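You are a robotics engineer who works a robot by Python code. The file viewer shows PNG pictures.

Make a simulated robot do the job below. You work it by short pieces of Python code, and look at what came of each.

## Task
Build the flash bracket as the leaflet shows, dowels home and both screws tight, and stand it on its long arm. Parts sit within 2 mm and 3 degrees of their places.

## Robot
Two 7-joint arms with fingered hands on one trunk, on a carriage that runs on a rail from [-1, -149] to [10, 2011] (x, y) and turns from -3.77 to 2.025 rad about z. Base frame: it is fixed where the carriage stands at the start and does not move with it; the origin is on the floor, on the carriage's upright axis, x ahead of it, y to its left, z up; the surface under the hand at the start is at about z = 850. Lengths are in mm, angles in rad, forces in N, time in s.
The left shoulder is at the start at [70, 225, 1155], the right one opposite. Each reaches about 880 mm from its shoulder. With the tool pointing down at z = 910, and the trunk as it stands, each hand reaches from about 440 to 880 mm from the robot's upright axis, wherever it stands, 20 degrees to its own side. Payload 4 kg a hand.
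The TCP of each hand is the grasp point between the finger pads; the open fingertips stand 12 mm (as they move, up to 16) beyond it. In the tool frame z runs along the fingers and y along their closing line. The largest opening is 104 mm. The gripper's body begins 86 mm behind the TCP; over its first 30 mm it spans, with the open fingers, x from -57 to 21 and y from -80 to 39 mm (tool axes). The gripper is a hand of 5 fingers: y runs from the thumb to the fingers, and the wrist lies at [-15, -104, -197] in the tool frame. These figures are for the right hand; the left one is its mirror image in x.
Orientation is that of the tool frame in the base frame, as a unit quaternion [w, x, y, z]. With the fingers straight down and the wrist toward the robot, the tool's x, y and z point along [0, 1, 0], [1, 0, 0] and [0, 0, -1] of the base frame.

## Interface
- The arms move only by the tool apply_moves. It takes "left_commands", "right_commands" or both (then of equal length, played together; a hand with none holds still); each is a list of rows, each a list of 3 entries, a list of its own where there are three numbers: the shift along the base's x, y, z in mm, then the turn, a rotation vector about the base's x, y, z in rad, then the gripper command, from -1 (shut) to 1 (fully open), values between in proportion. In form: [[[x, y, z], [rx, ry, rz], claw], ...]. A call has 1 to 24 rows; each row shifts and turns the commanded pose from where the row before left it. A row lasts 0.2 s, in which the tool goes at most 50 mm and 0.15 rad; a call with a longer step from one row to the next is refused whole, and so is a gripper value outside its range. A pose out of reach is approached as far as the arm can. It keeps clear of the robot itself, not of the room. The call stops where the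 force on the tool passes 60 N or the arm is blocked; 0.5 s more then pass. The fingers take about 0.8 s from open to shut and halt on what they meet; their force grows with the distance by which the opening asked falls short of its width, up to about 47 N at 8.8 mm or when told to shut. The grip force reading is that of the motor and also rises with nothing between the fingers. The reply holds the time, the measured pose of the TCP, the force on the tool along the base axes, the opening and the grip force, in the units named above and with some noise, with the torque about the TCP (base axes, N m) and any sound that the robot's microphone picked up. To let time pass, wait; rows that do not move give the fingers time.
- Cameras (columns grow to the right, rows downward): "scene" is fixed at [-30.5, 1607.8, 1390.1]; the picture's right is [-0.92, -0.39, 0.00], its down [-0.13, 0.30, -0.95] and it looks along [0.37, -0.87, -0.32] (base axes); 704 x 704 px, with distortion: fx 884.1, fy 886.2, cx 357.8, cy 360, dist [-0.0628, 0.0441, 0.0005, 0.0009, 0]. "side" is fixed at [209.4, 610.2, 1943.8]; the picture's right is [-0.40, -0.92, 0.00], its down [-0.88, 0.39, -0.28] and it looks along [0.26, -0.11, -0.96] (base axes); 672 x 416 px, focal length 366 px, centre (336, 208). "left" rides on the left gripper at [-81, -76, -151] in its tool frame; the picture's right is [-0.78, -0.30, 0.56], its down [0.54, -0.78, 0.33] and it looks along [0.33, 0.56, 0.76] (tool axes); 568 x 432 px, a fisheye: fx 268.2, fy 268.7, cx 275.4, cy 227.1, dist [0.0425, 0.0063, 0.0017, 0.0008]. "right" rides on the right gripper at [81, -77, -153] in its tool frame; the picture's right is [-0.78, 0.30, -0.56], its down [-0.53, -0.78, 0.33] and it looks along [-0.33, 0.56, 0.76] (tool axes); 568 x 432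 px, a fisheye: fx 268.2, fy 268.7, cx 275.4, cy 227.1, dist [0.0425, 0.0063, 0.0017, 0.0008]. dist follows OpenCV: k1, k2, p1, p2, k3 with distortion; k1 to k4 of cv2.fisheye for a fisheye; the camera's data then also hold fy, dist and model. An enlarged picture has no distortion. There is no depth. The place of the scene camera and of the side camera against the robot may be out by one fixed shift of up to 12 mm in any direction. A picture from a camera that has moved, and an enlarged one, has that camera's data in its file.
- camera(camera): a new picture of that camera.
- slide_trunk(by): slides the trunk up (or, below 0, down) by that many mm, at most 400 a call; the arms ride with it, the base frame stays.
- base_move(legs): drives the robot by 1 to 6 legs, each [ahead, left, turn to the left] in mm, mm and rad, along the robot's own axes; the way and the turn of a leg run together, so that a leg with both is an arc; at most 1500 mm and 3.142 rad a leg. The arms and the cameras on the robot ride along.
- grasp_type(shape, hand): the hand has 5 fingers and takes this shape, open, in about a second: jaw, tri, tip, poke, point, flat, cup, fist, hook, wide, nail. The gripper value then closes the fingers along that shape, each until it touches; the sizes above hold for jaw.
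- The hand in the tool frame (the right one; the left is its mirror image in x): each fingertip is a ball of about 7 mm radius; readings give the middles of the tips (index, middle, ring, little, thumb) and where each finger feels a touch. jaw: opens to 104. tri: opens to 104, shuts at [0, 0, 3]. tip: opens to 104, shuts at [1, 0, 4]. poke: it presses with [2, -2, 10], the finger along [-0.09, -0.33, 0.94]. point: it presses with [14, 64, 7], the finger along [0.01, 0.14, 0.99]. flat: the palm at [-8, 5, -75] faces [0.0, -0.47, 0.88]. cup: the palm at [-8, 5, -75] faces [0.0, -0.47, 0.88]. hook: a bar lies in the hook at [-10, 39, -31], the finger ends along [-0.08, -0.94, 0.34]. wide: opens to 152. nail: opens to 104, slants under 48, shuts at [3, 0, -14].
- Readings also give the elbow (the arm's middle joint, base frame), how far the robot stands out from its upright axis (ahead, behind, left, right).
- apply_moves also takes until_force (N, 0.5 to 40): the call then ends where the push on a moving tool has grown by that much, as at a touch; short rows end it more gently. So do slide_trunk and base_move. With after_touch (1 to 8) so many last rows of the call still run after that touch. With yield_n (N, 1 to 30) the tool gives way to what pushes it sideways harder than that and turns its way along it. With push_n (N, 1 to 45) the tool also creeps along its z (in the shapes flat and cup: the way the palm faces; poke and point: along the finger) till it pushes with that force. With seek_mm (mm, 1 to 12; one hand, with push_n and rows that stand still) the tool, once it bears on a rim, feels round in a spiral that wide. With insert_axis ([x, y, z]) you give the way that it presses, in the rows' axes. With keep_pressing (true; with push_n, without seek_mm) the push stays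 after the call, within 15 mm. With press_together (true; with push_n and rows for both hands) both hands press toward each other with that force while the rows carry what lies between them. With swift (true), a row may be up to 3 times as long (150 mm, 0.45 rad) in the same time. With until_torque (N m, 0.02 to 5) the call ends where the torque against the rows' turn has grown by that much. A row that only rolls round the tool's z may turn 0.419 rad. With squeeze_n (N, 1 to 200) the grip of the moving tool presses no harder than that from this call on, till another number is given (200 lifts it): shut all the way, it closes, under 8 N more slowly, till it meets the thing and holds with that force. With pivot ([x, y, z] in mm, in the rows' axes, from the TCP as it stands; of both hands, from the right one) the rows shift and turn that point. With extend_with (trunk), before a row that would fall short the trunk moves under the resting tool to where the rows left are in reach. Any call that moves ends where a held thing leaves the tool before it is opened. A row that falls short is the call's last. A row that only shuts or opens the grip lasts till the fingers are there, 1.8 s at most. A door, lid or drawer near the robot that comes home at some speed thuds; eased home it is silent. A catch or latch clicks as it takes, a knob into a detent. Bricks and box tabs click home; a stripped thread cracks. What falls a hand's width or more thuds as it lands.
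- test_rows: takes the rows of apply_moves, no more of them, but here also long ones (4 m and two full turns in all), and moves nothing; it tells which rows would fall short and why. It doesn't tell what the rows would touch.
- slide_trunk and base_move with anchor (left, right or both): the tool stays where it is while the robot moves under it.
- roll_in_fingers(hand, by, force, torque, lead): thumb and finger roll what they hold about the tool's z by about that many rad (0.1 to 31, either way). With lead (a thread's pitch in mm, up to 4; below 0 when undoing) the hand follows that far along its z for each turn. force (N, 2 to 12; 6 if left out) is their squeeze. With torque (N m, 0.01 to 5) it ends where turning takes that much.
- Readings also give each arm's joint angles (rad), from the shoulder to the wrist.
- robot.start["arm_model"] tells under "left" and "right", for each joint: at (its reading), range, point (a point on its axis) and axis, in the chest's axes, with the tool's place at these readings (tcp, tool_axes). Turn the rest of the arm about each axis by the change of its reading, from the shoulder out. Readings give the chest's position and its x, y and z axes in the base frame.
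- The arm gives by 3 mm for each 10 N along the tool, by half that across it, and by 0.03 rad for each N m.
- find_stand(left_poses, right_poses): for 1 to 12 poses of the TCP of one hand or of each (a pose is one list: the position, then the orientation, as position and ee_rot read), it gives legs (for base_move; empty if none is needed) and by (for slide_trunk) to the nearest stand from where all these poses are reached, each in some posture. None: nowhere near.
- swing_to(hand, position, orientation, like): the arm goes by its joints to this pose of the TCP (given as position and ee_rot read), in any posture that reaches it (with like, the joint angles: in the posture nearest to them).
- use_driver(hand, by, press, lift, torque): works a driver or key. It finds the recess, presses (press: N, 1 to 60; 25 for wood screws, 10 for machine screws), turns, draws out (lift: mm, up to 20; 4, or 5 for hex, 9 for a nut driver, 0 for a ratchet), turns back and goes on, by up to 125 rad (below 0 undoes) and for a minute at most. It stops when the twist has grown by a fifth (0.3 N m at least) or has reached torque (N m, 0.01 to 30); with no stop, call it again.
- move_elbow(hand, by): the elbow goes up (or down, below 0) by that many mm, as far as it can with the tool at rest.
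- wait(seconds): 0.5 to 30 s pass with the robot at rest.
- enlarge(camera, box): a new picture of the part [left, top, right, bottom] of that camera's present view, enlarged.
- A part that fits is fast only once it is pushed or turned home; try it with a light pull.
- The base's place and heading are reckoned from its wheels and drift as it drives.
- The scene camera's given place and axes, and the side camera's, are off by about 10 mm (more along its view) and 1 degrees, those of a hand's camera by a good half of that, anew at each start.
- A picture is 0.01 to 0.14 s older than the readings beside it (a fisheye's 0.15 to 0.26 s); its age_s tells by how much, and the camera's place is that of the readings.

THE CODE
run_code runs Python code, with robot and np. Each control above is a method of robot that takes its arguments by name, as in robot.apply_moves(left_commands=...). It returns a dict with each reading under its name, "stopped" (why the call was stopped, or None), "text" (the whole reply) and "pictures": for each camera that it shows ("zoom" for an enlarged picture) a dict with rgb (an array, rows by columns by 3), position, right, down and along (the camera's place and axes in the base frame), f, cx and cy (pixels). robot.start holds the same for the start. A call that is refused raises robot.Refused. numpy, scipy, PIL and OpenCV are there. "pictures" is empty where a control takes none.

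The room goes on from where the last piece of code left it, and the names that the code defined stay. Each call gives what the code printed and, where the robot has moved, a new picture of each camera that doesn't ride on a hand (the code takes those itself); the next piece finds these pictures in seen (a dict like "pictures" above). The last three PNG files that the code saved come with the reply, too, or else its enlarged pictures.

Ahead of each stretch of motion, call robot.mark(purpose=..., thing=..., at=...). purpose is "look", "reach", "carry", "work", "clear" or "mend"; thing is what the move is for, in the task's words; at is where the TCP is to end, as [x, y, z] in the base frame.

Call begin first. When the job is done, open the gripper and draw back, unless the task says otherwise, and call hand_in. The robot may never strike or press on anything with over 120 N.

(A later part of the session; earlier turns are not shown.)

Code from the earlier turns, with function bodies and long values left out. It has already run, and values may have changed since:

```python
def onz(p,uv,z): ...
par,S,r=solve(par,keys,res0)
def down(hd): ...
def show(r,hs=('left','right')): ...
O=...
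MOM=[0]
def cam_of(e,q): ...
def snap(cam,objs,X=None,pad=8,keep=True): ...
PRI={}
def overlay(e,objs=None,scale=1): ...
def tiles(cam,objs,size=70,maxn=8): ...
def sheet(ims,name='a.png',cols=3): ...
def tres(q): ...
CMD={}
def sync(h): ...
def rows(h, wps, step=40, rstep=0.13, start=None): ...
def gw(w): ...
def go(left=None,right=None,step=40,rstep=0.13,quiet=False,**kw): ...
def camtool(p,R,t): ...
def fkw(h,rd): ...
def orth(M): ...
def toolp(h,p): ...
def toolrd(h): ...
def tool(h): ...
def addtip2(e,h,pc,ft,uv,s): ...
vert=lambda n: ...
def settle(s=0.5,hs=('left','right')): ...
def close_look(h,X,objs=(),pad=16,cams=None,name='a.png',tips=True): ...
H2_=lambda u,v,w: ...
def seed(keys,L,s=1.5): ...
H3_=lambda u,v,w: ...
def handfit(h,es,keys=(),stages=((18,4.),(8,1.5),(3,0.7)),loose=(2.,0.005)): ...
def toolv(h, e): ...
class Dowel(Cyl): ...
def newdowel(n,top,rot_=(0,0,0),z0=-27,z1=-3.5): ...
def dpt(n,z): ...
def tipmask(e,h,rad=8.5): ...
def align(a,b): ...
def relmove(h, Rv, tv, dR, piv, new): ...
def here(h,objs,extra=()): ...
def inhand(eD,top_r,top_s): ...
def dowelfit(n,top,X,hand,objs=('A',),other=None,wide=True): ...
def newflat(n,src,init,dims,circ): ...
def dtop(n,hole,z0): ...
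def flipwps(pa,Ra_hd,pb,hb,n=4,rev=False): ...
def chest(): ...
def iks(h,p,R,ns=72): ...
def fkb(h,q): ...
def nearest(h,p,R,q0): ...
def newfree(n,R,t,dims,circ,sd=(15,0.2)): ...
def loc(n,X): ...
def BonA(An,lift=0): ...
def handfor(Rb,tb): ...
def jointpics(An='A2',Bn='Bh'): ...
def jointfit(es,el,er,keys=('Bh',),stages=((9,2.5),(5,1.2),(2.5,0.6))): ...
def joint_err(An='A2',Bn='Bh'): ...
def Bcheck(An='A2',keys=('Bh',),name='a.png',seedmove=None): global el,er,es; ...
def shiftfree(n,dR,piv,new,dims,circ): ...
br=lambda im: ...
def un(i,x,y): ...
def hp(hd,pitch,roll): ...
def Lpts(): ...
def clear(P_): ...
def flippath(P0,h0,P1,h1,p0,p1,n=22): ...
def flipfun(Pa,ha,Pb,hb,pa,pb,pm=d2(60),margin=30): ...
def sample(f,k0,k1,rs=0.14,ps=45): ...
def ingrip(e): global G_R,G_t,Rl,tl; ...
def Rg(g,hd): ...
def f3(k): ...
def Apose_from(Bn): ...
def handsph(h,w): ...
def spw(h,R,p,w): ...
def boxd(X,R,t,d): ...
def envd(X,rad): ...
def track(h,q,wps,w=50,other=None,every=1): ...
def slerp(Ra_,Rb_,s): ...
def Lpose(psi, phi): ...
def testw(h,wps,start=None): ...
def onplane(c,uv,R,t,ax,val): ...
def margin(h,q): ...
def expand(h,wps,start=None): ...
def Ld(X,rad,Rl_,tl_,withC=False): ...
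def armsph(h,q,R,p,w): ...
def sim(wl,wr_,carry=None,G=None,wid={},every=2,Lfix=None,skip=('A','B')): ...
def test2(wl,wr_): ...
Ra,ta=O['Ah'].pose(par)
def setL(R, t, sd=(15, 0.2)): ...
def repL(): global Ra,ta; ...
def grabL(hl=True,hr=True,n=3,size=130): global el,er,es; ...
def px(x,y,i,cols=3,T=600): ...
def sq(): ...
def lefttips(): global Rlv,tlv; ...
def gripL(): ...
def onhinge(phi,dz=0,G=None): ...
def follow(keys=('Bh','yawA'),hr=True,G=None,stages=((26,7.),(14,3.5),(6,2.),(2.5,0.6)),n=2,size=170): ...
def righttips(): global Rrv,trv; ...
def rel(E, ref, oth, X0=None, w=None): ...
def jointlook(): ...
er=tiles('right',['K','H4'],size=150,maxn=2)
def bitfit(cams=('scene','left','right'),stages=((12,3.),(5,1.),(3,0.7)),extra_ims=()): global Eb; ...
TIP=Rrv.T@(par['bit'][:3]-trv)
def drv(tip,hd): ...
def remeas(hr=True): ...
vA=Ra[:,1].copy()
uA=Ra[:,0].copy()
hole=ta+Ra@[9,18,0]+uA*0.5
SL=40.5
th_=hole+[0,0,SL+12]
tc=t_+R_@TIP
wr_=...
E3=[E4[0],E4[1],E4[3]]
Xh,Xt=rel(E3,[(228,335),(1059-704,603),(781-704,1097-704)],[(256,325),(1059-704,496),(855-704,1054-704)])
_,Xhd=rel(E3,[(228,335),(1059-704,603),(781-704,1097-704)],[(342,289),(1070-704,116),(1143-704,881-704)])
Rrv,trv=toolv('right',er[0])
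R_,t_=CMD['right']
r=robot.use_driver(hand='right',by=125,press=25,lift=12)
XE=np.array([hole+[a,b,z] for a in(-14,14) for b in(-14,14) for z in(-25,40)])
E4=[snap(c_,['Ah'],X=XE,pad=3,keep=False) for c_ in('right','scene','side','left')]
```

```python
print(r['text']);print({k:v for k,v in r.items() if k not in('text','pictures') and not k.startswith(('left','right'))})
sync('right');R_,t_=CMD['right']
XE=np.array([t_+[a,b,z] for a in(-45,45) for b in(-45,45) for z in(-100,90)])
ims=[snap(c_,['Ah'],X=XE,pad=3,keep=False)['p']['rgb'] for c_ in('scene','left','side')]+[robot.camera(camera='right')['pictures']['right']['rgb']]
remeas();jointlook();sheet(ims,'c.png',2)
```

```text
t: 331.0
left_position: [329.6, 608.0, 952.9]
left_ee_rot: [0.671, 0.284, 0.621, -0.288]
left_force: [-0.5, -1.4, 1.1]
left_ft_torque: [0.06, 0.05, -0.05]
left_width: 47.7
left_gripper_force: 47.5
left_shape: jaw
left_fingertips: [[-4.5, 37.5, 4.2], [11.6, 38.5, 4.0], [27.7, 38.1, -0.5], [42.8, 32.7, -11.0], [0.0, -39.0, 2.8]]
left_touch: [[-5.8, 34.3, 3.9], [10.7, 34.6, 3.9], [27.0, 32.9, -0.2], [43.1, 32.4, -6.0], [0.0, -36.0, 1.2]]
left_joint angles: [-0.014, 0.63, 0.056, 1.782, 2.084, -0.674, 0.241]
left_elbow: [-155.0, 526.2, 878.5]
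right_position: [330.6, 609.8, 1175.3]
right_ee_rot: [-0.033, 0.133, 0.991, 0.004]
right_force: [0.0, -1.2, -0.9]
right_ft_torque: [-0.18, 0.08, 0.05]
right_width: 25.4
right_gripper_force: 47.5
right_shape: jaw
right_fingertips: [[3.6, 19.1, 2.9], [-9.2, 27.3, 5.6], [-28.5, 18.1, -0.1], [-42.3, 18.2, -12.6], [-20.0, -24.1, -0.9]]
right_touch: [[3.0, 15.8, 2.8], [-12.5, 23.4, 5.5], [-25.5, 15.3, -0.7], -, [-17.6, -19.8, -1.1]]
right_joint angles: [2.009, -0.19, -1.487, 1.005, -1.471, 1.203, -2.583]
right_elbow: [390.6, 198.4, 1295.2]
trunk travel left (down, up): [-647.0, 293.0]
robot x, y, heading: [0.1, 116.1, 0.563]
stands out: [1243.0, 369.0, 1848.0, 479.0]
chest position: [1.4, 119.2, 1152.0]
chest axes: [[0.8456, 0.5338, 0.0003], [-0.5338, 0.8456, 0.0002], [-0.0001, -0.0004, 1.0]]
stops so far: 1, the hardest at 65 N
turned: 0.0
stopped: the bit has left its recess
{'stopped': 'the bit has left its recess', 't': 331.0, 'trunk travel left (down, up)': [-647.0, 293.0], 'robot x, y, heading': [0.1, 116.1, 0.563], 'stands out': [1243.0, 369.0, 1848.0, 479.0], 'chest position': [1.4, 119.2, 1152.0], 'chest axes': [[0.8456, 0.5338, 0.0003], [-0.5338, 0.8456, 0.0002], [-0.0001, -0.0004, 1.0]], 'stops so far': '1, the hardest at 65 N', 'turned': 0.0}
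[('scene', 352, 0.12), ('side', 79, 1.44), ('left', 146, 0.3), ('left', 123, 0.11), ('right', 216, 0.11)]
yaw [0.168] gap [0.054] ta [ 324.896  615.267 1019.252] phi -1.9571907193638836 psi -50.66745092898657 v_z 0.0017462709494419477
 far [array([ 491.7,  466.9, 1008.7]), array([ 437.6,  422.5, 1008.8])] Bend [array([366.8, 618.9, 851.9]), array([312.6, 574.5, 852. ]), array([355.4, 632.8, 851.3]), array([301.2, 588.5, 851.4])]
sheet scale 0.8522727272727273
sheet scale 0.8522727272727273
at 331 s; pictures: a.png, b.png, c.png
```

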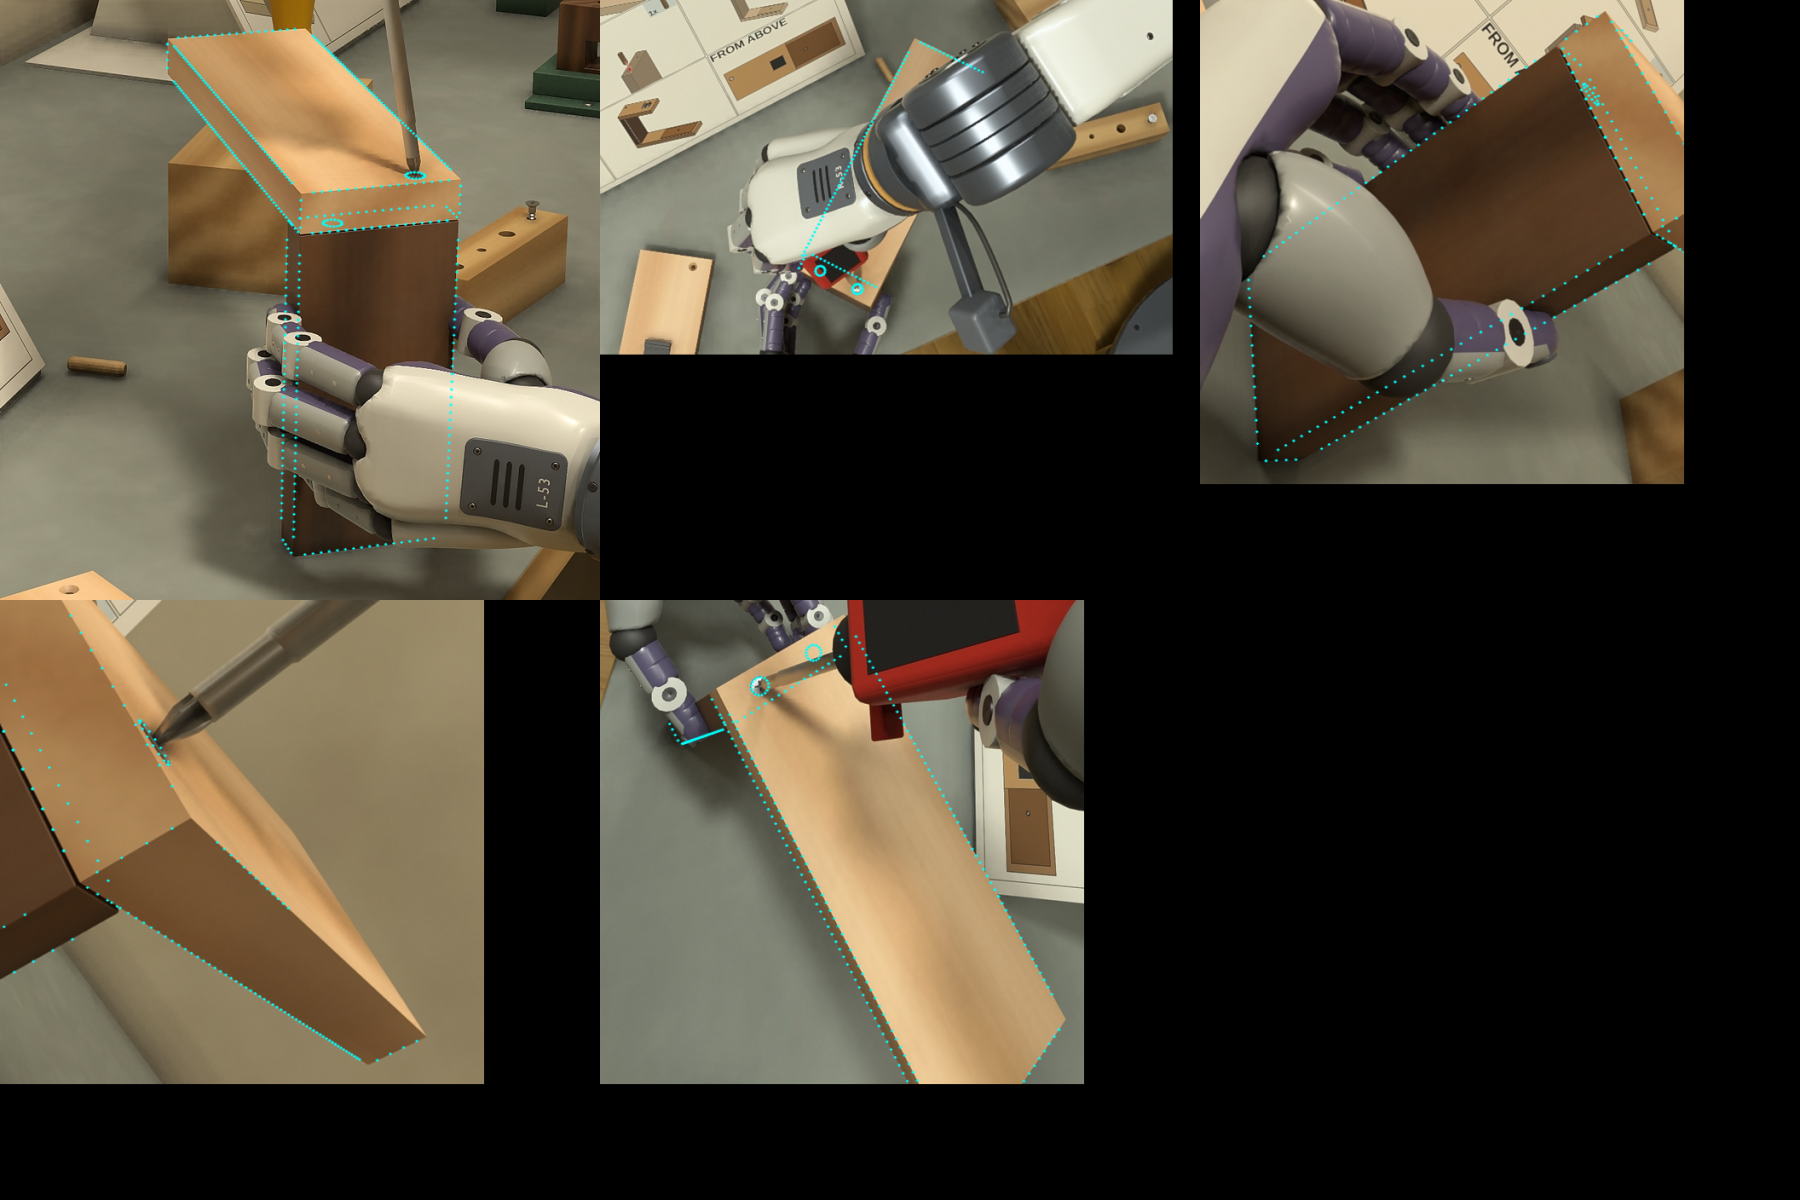

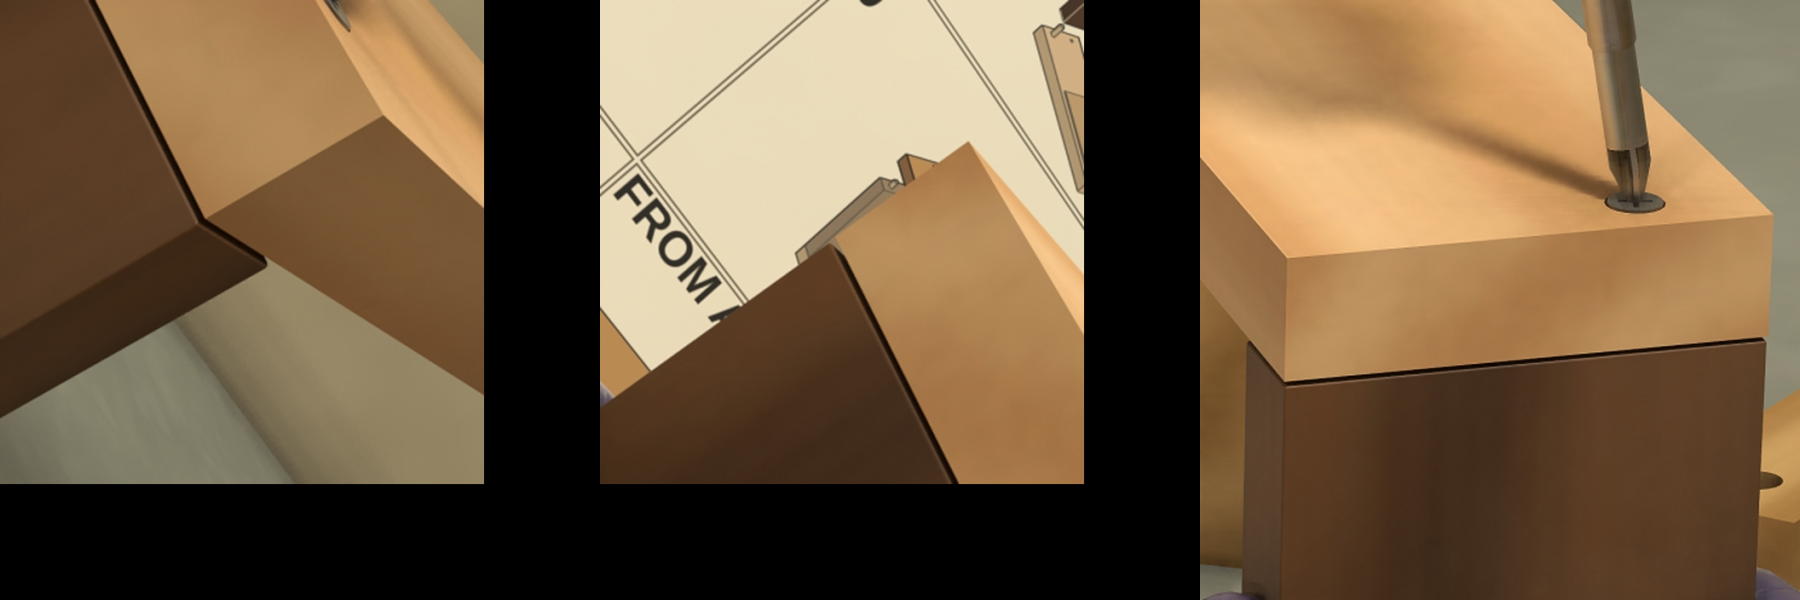

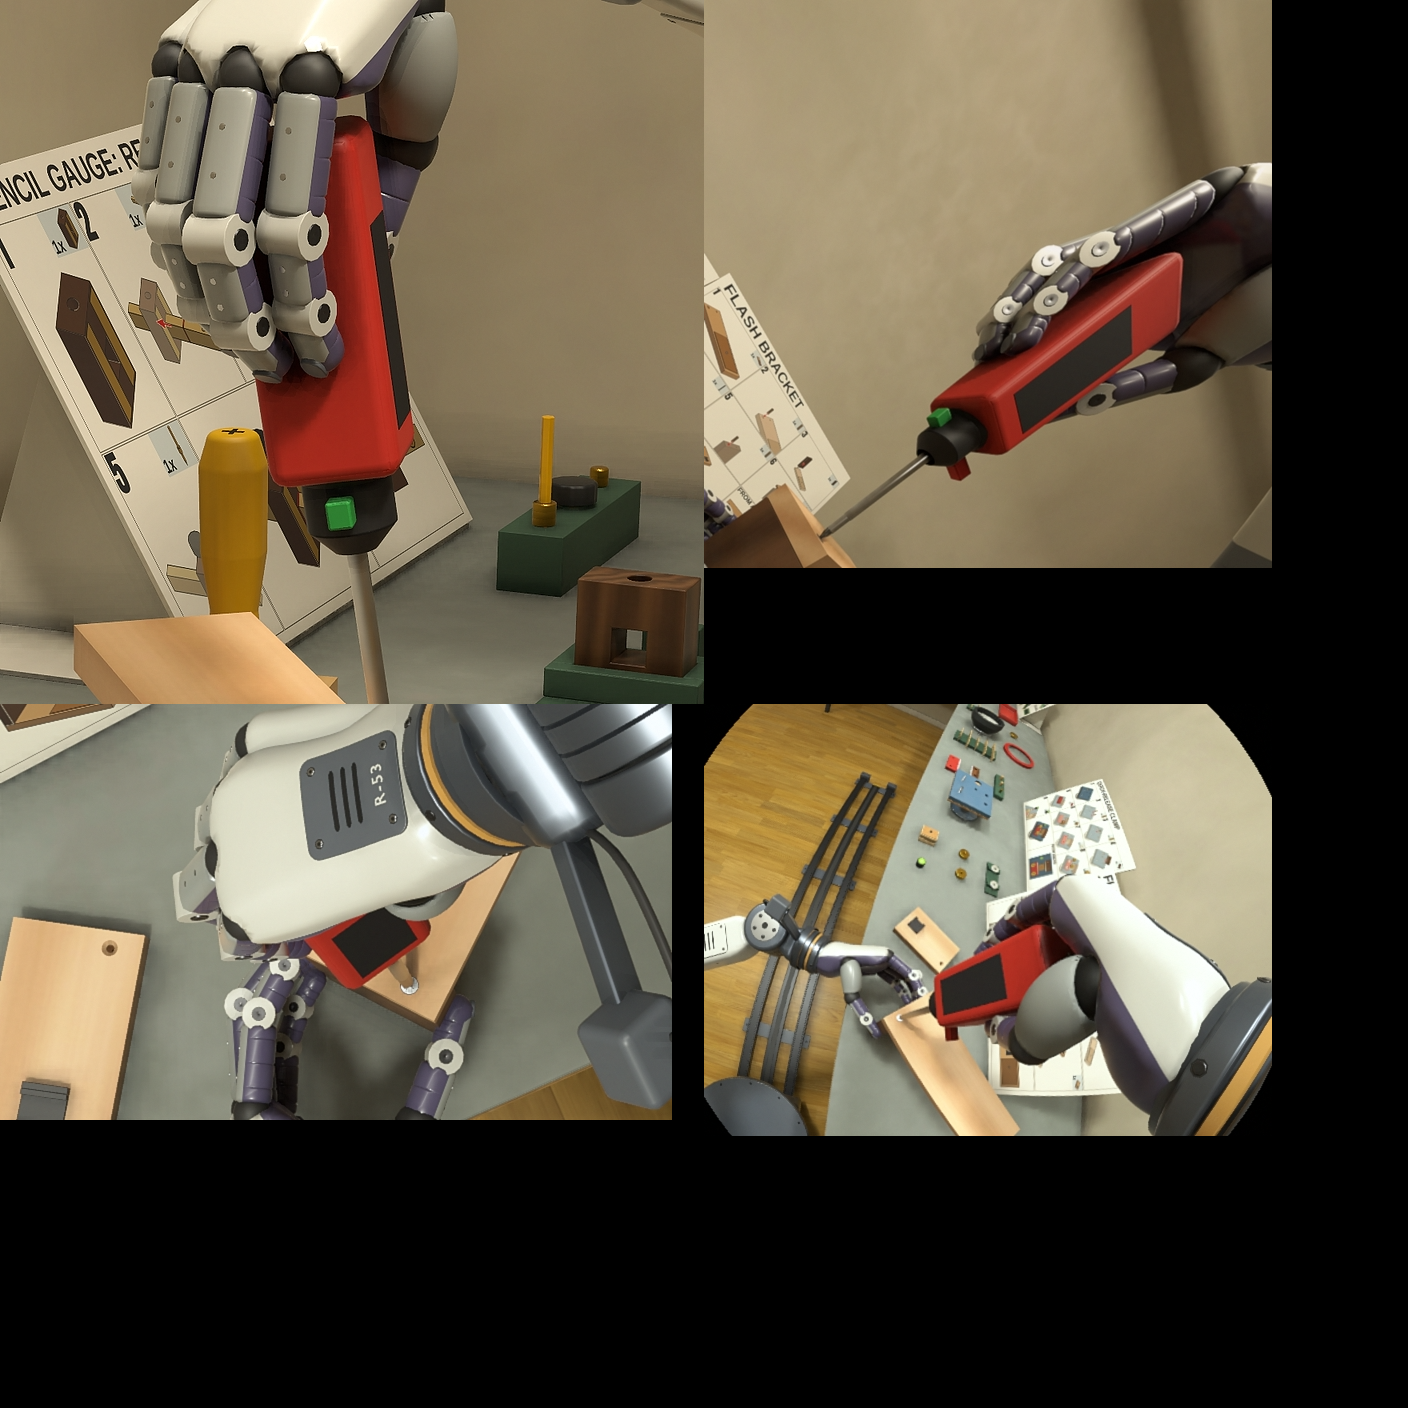

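```python
Rrv,trv=toolv('right',er[0]);CMD['right']=(Rrv,trv)
Rup=down(np.radians(70));pb=np.array([519.,295.,1112.])
wr_=[(trv+[0,-1,8],Rrv,-1,2),(trv+[6,-14,36],Rup,-1,2),((440,420,1205),down(np.radians(36)),-1,6),(pb+[-12,18,42],down(np.radians(14)),-1,4),(pb,down(np.radians(8)),-1,2),(None,None,None,4)]
Q=sim(None,wr_,wid={'left':70,'right':42},every=4,skip=('driver',));test2(None,wr_)
robot.mark(purpose='mend',thing='driver',at=[float(x) for x in pb])
r=go(right=wr_,squeeze_n=28);print(r['right_fingertips'])
er=tiles('right',['K','H4'],size=150,maxn=2);Rrv,trv=handfit('right',er)
XE=np.array([trv+[a,b,z] for a in(-25,25) for b in(-25,25) for z in(-195,-70)])
E4=[snap(c_,['K'],X=XE,pad=3,keep=False) for c_ in('right','scene','side','left')]
sheet([e['p']['rgb'] for e in E4],'b.png',2)
```

```text
4 hands 219 Lmin z 1.0
    r [ 336.  597. 1212.] [ 2.1  -0.2  -1.49  0.98 -1.47  1.29 -2.54] e0 elb [ 373.  191. 1320.] L (179, 198) {}
8 hands 265 Lmin z 1.0
    r [ 405.  479. 1207.] [ 2.19  0.15 -1.59  1.45 -1.54  1.4  -2.06] e0 elb [ 431.   88. 1348.] L (170, 230) {}
12 hands 332 Lmin z 1.0
    r [ 474.  366. 1180.] [ 2.24  0.42 -1.7   1.73 -1.58  1.52 -1.73] e0 elb [ 458.   -2. 1348.] L (155, 306) {}
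16 hands 361 Lmin z 1.0
    r [ 519.  295. 1112.] [ 2.2   0.58 -1.84  1.91 -1.69  1.57 -1.45] e0 elb [ 475.  -50. 1322.] L (155, 329) {}
20 hands 361 Lmin z 1.0
    r [ 519.  295. 1112.] [ 2.2   0.58 -1.84  1.91 -1.69  1.57 -1.45] e0 elb [ 475.  -50. 1322.] L (155, 329) {}
20 rows: every row is in reach
t 335.1 stopped: None
right [ 519.   294.4 1110.6] y [0.99  0.142 0.004] z [ 0.004 -0.001 -1.   ] F [-0.2, 0.0, -2.6] T [0.08, -0.01, 0.01] w 26.2 g 28.2 q [2.196, 0.583, -1.829, 1.92, -1.7, 1.58, -1.45] elb [479.0, -47.5, 1321.3]
left_mean force: [0.53, -0.48, 0.72] | left_touch: [[-6.5, 33.4, 4.3], [10.9, 33.8, 3.5], [27.1, 32.5, 0.6], [42.5, 32.1, -7.4], [0.3, -36.3, 1.6]] | right_mean force: [0.09, -0.08, -3.11] | right_touch: [[4.3, 15.2, 3.7], [-10.7, 24.2, 4.6], [-23.7, 15.9, -0.4], -, [-18.0, -19.8, 0.1]] | right joints allow a turn about the tool's z of: [5.061, -1.222] | stops so far: 1, the hardest at 65 N
right off cmd [-0.986 -0.292  0.656] [-0.001 -0.007 -0.001]
[[6.5, 19.2, 4.9], [-8.3, 26.7, 5.1], [-28.8, 18.5, 0.2], [-42.3, 18.2, -12.6], [-20.0, -24.1, -0.9]]
[('right', 162, 0.29), ('right', 89, 0.44)]
nr79 [ 1.872 -1.113  2.275 -0.003 -0.006 -0.005]
at 335 s; pictures: scene, side, b.png
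```

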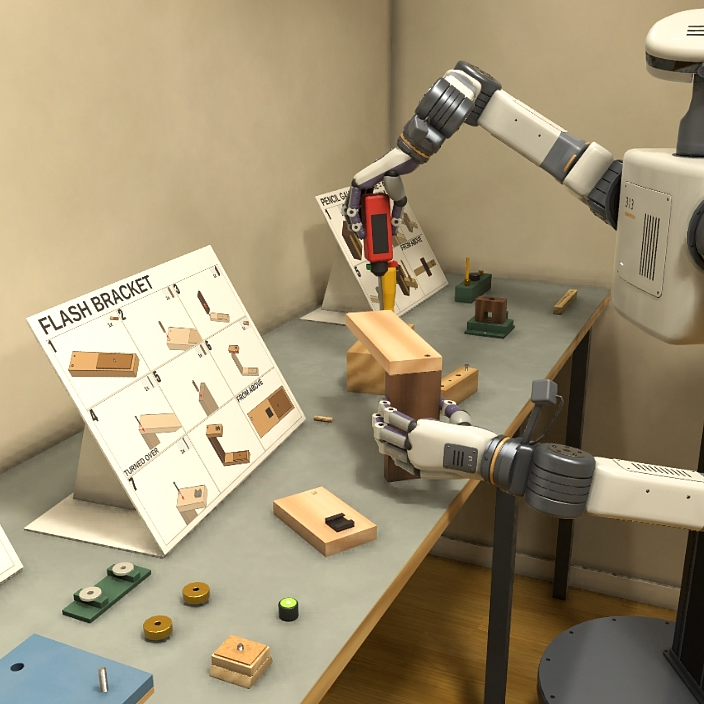

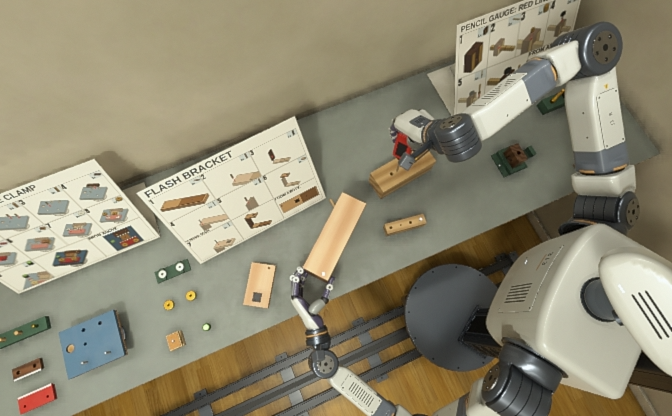

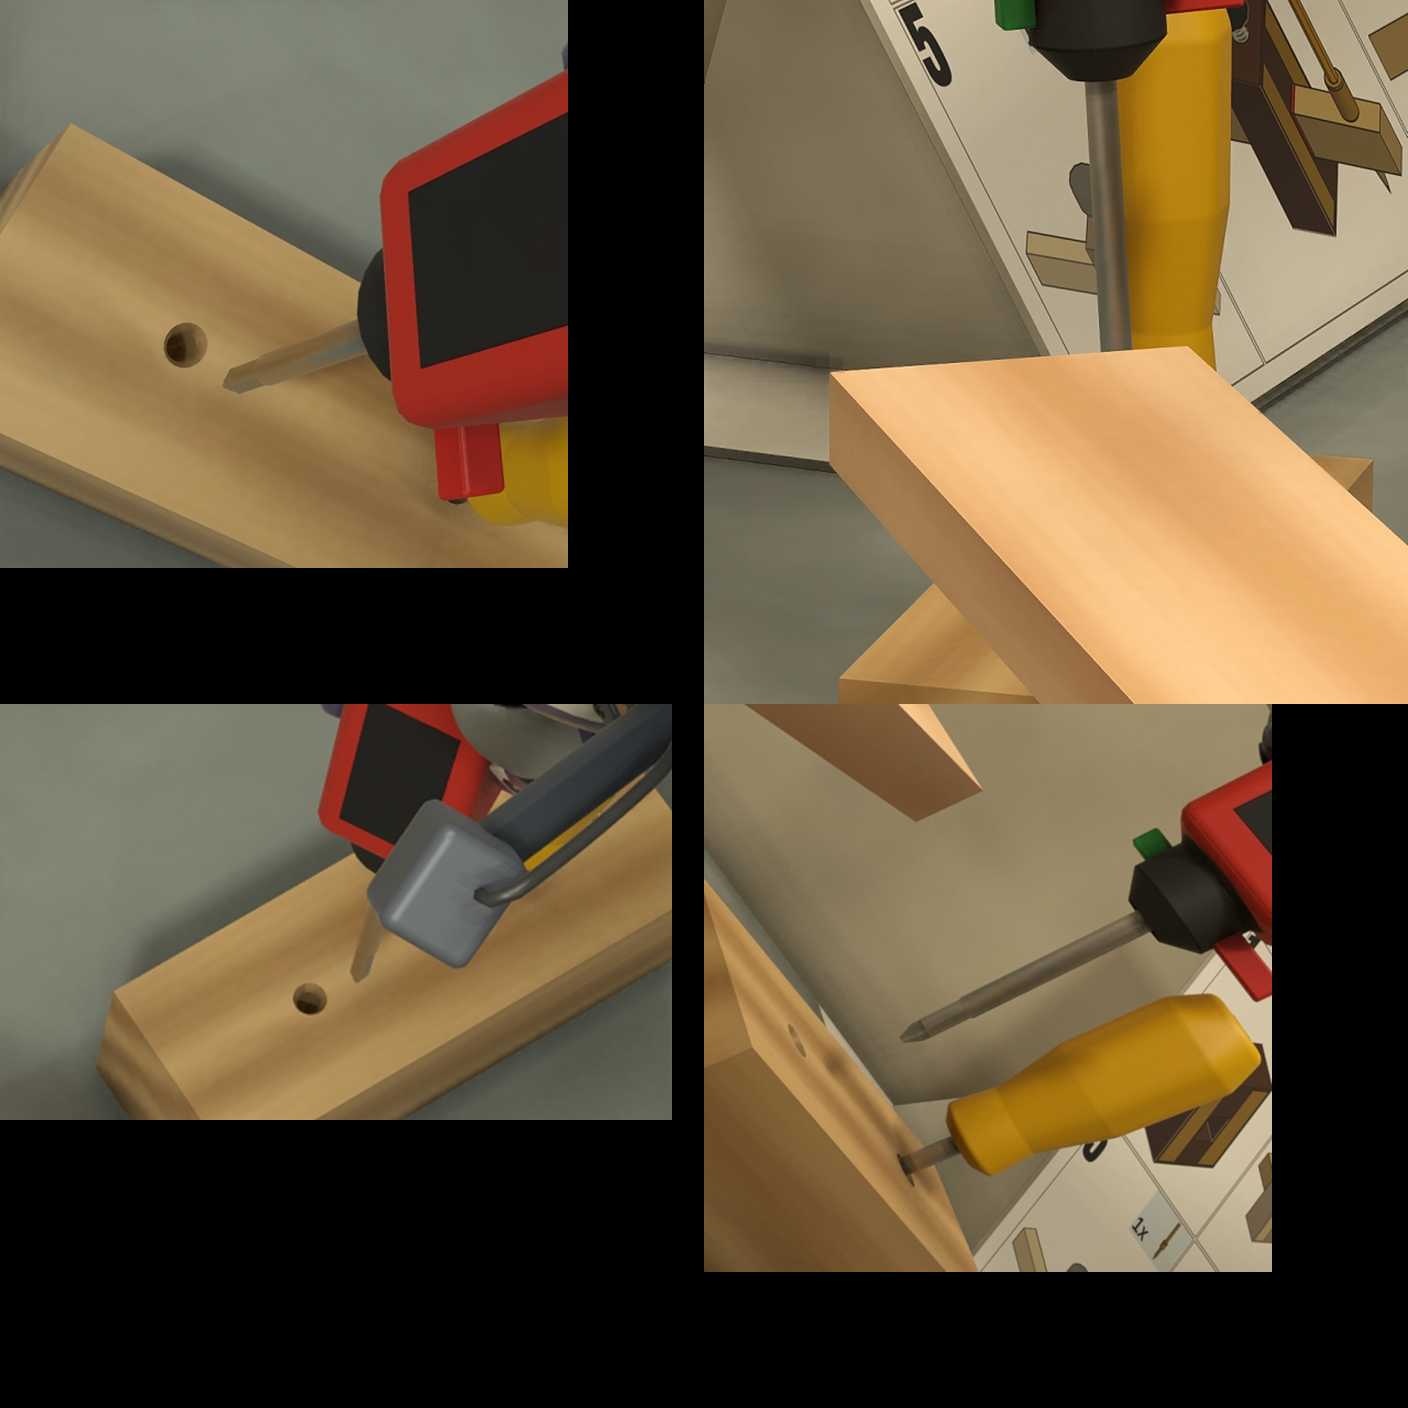

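```python
E3=[E4[0],E4[2],E4[3]]
Xb,Xt=rel(E3,[(186,345),(310,998-704),(797-704,1040-704)],[(224,385),(359,982-704),(901-704,1040-704)])
ax0=trv+Rrv@[-8,0,0]-Xt;ax0/=np.linalg.norm(ax0);print(ax0)
par['bit']=np.r_[Xt,np.cross([0,0,1.],ax0)];PRI['bit']=(par['bit'].copy(),np.r_[[1,1,0.7],0.05,0.05,1e-4]);bitfit(stages=((20,4.),(10,2.),(5,1.),(3,0.7)))
TIP=Rrv.T@(par['bit'][:3]-trv);AX=Rrv.T@O['bit'].pose(par)[0][:,2];print('tip in tool',TIP,'axis in tool',AX)
c=cam_of(E4[0],par);z_=trv[2]-40;a_=[np.ravel(onz(c,uv,z_)) for uv in((408,193),(421,367))];print('pad edge heading',np.degrees(np.arctan2(*(a_[0]-a_[1])[1::-1])))
hole=ta+Ra@[9,18,0];XE=np.array([hole+[a,b,z] for a in(-6,6) for b in(-6,6) for z in(-3,3)])
sheet([snap(c_,['Ah'],X=XE,pad=5,keep=False)['p']['rgb'] for c_ in('scene','side','left')],'b.png',3)
```

```text
ref [518.532 292.101 919.529] [0.6 0.5 0.4] other [508.217 285.942 951.779] [0.31 0.39 0.09] diff [-10.315  -6.159  32.25 ]
[0.082 0.    0.997]
[('scene', 30, 1.65), ('left', 29, 1.42), ('right', 8, 0.54)]
[508.138 285.909 951.782  -0.008   0.073   0.   ] [0.341 0.41  0.699 0.009 0.006 0.   ] axis [0.073 0.008 0.997]
sheet scale 0.8522727272727273
tip in tool [ -6.115 -13.011 159.975] axis in tool [-0.003  0.073 -0.997]
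pad edge heading 37.91022118122544
sheet scale 0.8522727272727273
at 335 s; pictures: a.png, b.png
```

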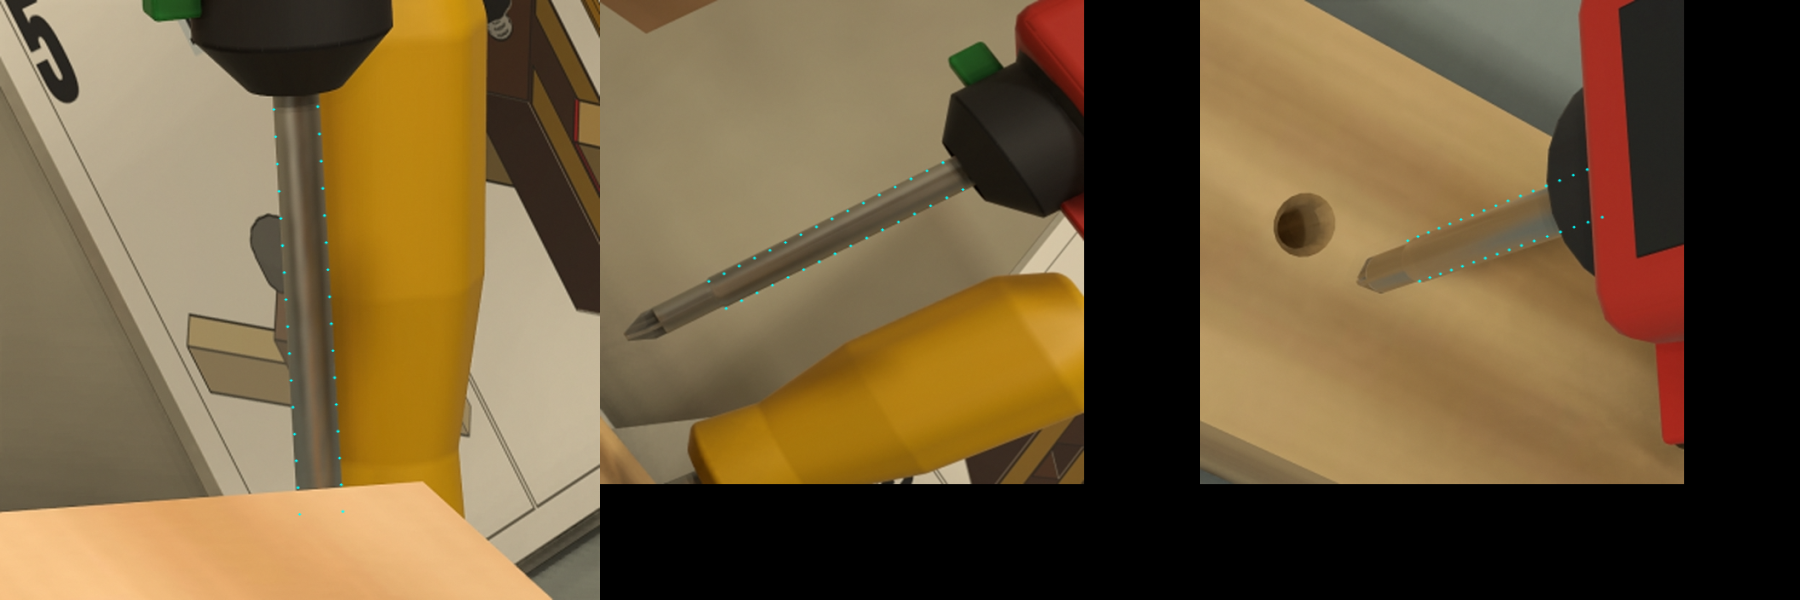

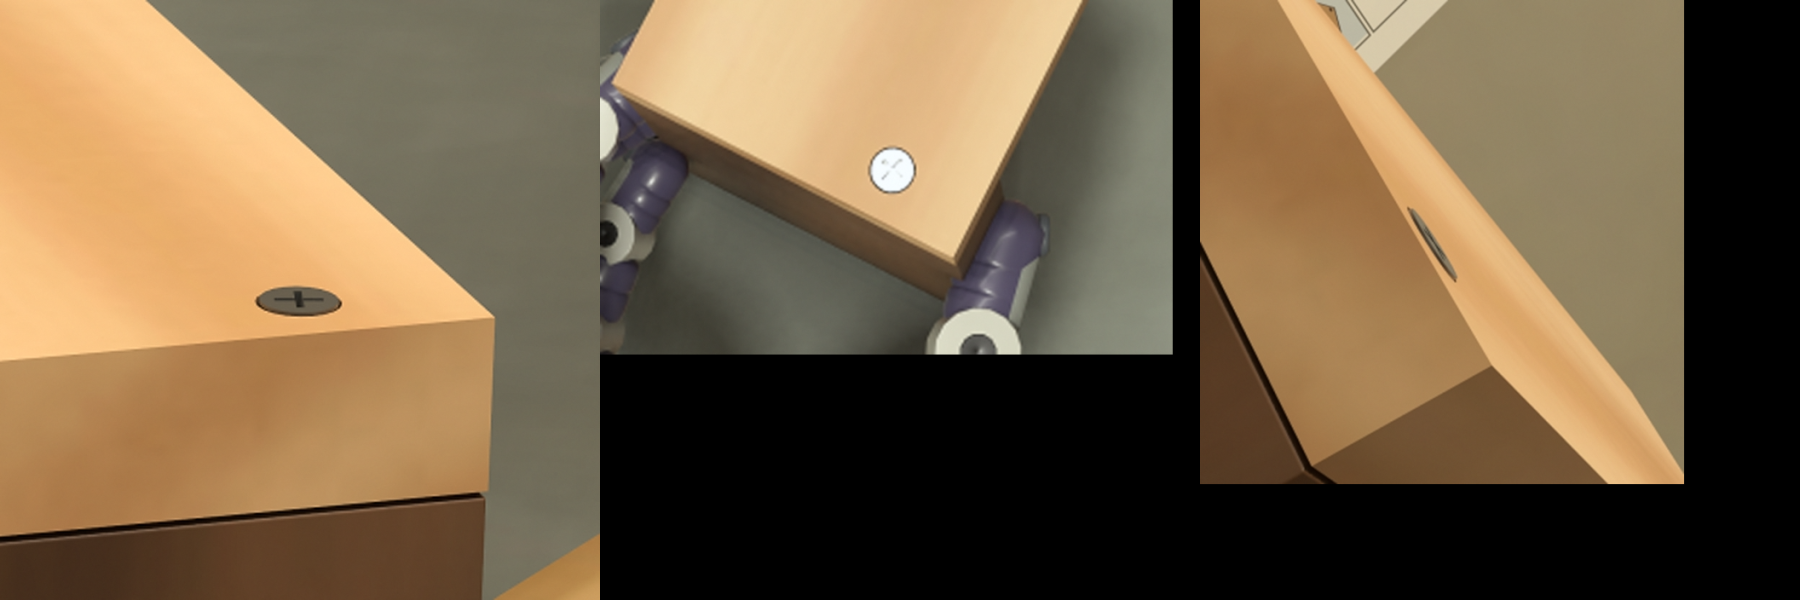

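```python
CMD['right']=(Rrv,trv);AX/=np.linalg.norm(AX)
tb0=np.r_[Xb[:2]+[0,0.3],926.]
wr_=[drv(tb0,8)+(-1,3),drv(tb0-[0,0,14],8)+(-1,2),drv(np.r_[tb0[:2],864],8)+(-1,3)]
test2(None,wr_);r=go(right=wr_)
r=go(right=[drv(np.r_[tb0[:2],848],8)+(-1,6)],until_force=2.5)
XE=np.array([np.r_[Xb[:2],0]+[a,b,z] for a in(-35,35) for b in(-35,35) for z in(915,1080)])
E4=[snap(c_,['K'],X=XE,pad=3,keep=False) for c_ in('right','scene','side','left')]
sheet([e['p']['rgb'] for e in E4],'b.png',2)
```

```text
8 rows: every row is in reach
t 337.6 stopped: None
right [ 520.6  300.1 1023.6] y [0.988 0.136 0.078] z [ 0.077  0.015 -0.997] F [1.3, 0.7, -3.9] T [0.09, -0.15, 0.01] w 27.4 g 28.0 q [2.072, 0.553, -1.948, 2.035, -1.936, 1.506, -1.239] elb [490.0, -31.0, 1290.1]
left_touch: [[-7.2, 34.2, 3.4], [10.9, 34.0, 4.0], [27.7, 34.0, 0.1], [42.2, 30.4, -7.6], [-1.1, -36.0, 1.8]] | right_touch: [[4.0, 16.6, 4.2], [-10.6, 23.1, 5.4], [-24.2, 16.3, 1.3], -, [-17.2, -19.4, 0.2]] | right joints allow a turn about the tool's z of: [4.887, -1.222] | stops so far: 1, the hardest at 65 N
right off cmd [1.556 1.453 0.956] [ 0.007 -0.006 -0.005]
t 339.0 stopped: stopped in row 4 (right hand): the force on the tool changed by as much as was asked; the commanded pose now lies on the row's line, as far along as the tool got
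right [ 522.   301.7 1018.4] y [0.988 0.135 0.081] z [ 0.079  0.018 -0.997] F [2.0, 0.7, -4.6] T [0.13, -0.16, -0.03] w 26.4 g 28.3 q [2.059, 0.553, -1.953, 2.04, -1.955, 1.501, -1.225] elb [493.8, -28.6, 1285.5]
left_touch: [[-6.9, 34.5, 4.3], [9.9, 34.2, 4.1], [27.0, 34.7, -0.1], [41.6, 31.3, -7.8], [-0.5, -35.7, 1.6]] | right_touch: [[4.4, 14.2, 3.3], [-10.9, 24.4, 4.7], [-23.9, 15.5, -0.1], -, [-21.5, -19.1, -1.2]] | right joints allow a turn about the tool's z of: [4.887, -1.222] | stops so far: 1, the hardest at 65 N | stopped in row 4 (right hand): the force on the tool changed by as much as was asked; the commanded pose now lies on the row's line, as far along as the tool got
right off cmd [ 2.213  1.483 11.657] [ 0.012 -0.008 -0.004]
at 339 s; pictures: scene, side, b.png
```

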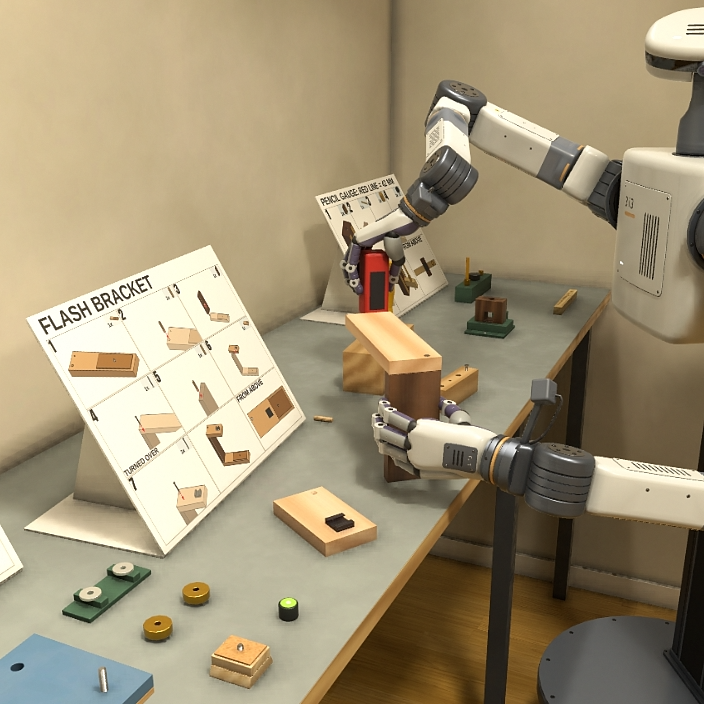

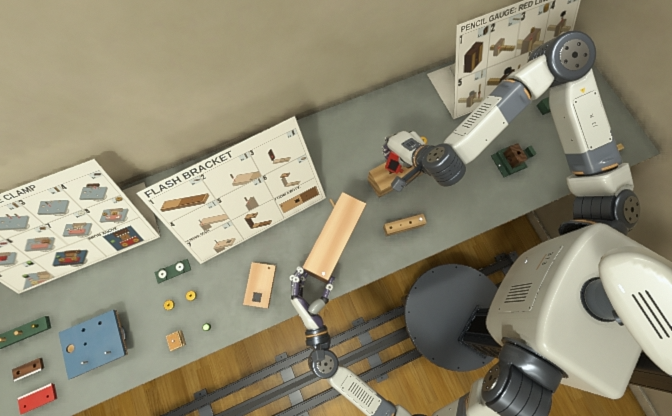

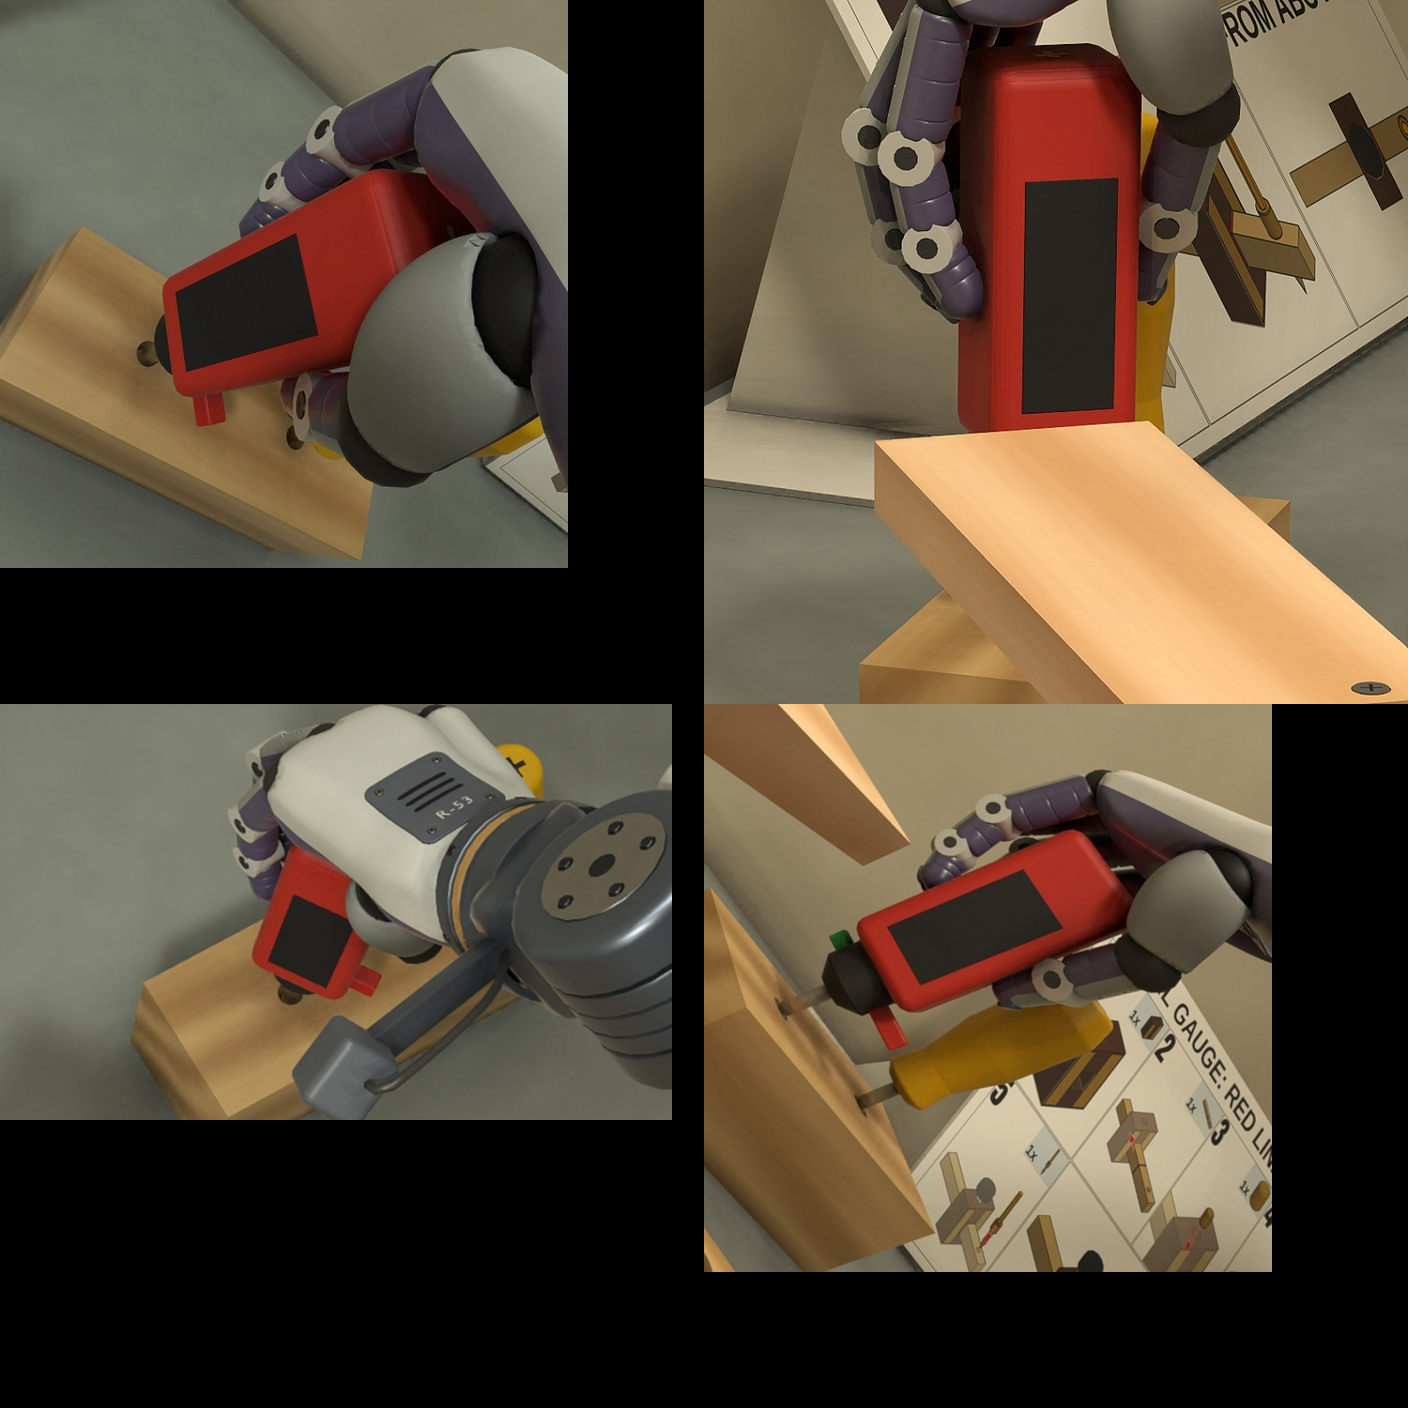

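```python
RK,tK=O['K'].pose(par);newfree('Kf',RK,tK,tuple(par['dK']),[],(10,0.1))
es=[snap('scene',['Kf'],pad=10),snap('side',['Kf'],pad=8)];el=tiles('left',['Kf'],size=150,maxn=1);er=tiles('right',['Kf','H4'],size=170,maxn=2)
jointfit(es,el,er,keys=('Kf',),stages=((34,8.),(20,5.),(10,2.5),(5,1.2),(2.5,0.6)));print(par['Kf'],tK,S['Kf'])
Rk,tk=O['Kf'].pose(par);print([np.round(tk+Rk@[u,v,0],1) for u in(0,190) for v in(-35,35)],'hole',tk+Rk@(RK.T@(np.r_[Xb[:2],920.6]-tK)))
Rrv,trv=toolv('right',er[0]);print(trv,trv+Rrv@TIP,Rrv@AX)
sheet([overlay(e) for e in es+el+er],'a.png',3)
```

```text
[('scene', 81, 0.3), ('side', 146, 0.46), ('left', 237, 0.11), ('right', 206, 0.22), ('right', 155, 0.15)]
[517.76  346.997 850.607   0.     -0.     -0.033] [511.248 345.102 850.551] [0.082 0.106 0.068 0.001 0.001 0.001]
[array([482.9, 343.5, 850.6]), array([552.6, 350.5, 850.6]), array([501.8, 154.5, 850.6]), array([571.5, 161.4, 850.6])] hole [523.283 293.769 920.645]
[ 521.078  302.004 1019.09 ] [522.116 297.553 858.535] [-0.009 -0.014  1.   ]
sheet scale 0.8522727272727273
at 339 s; pictures: a.png
```

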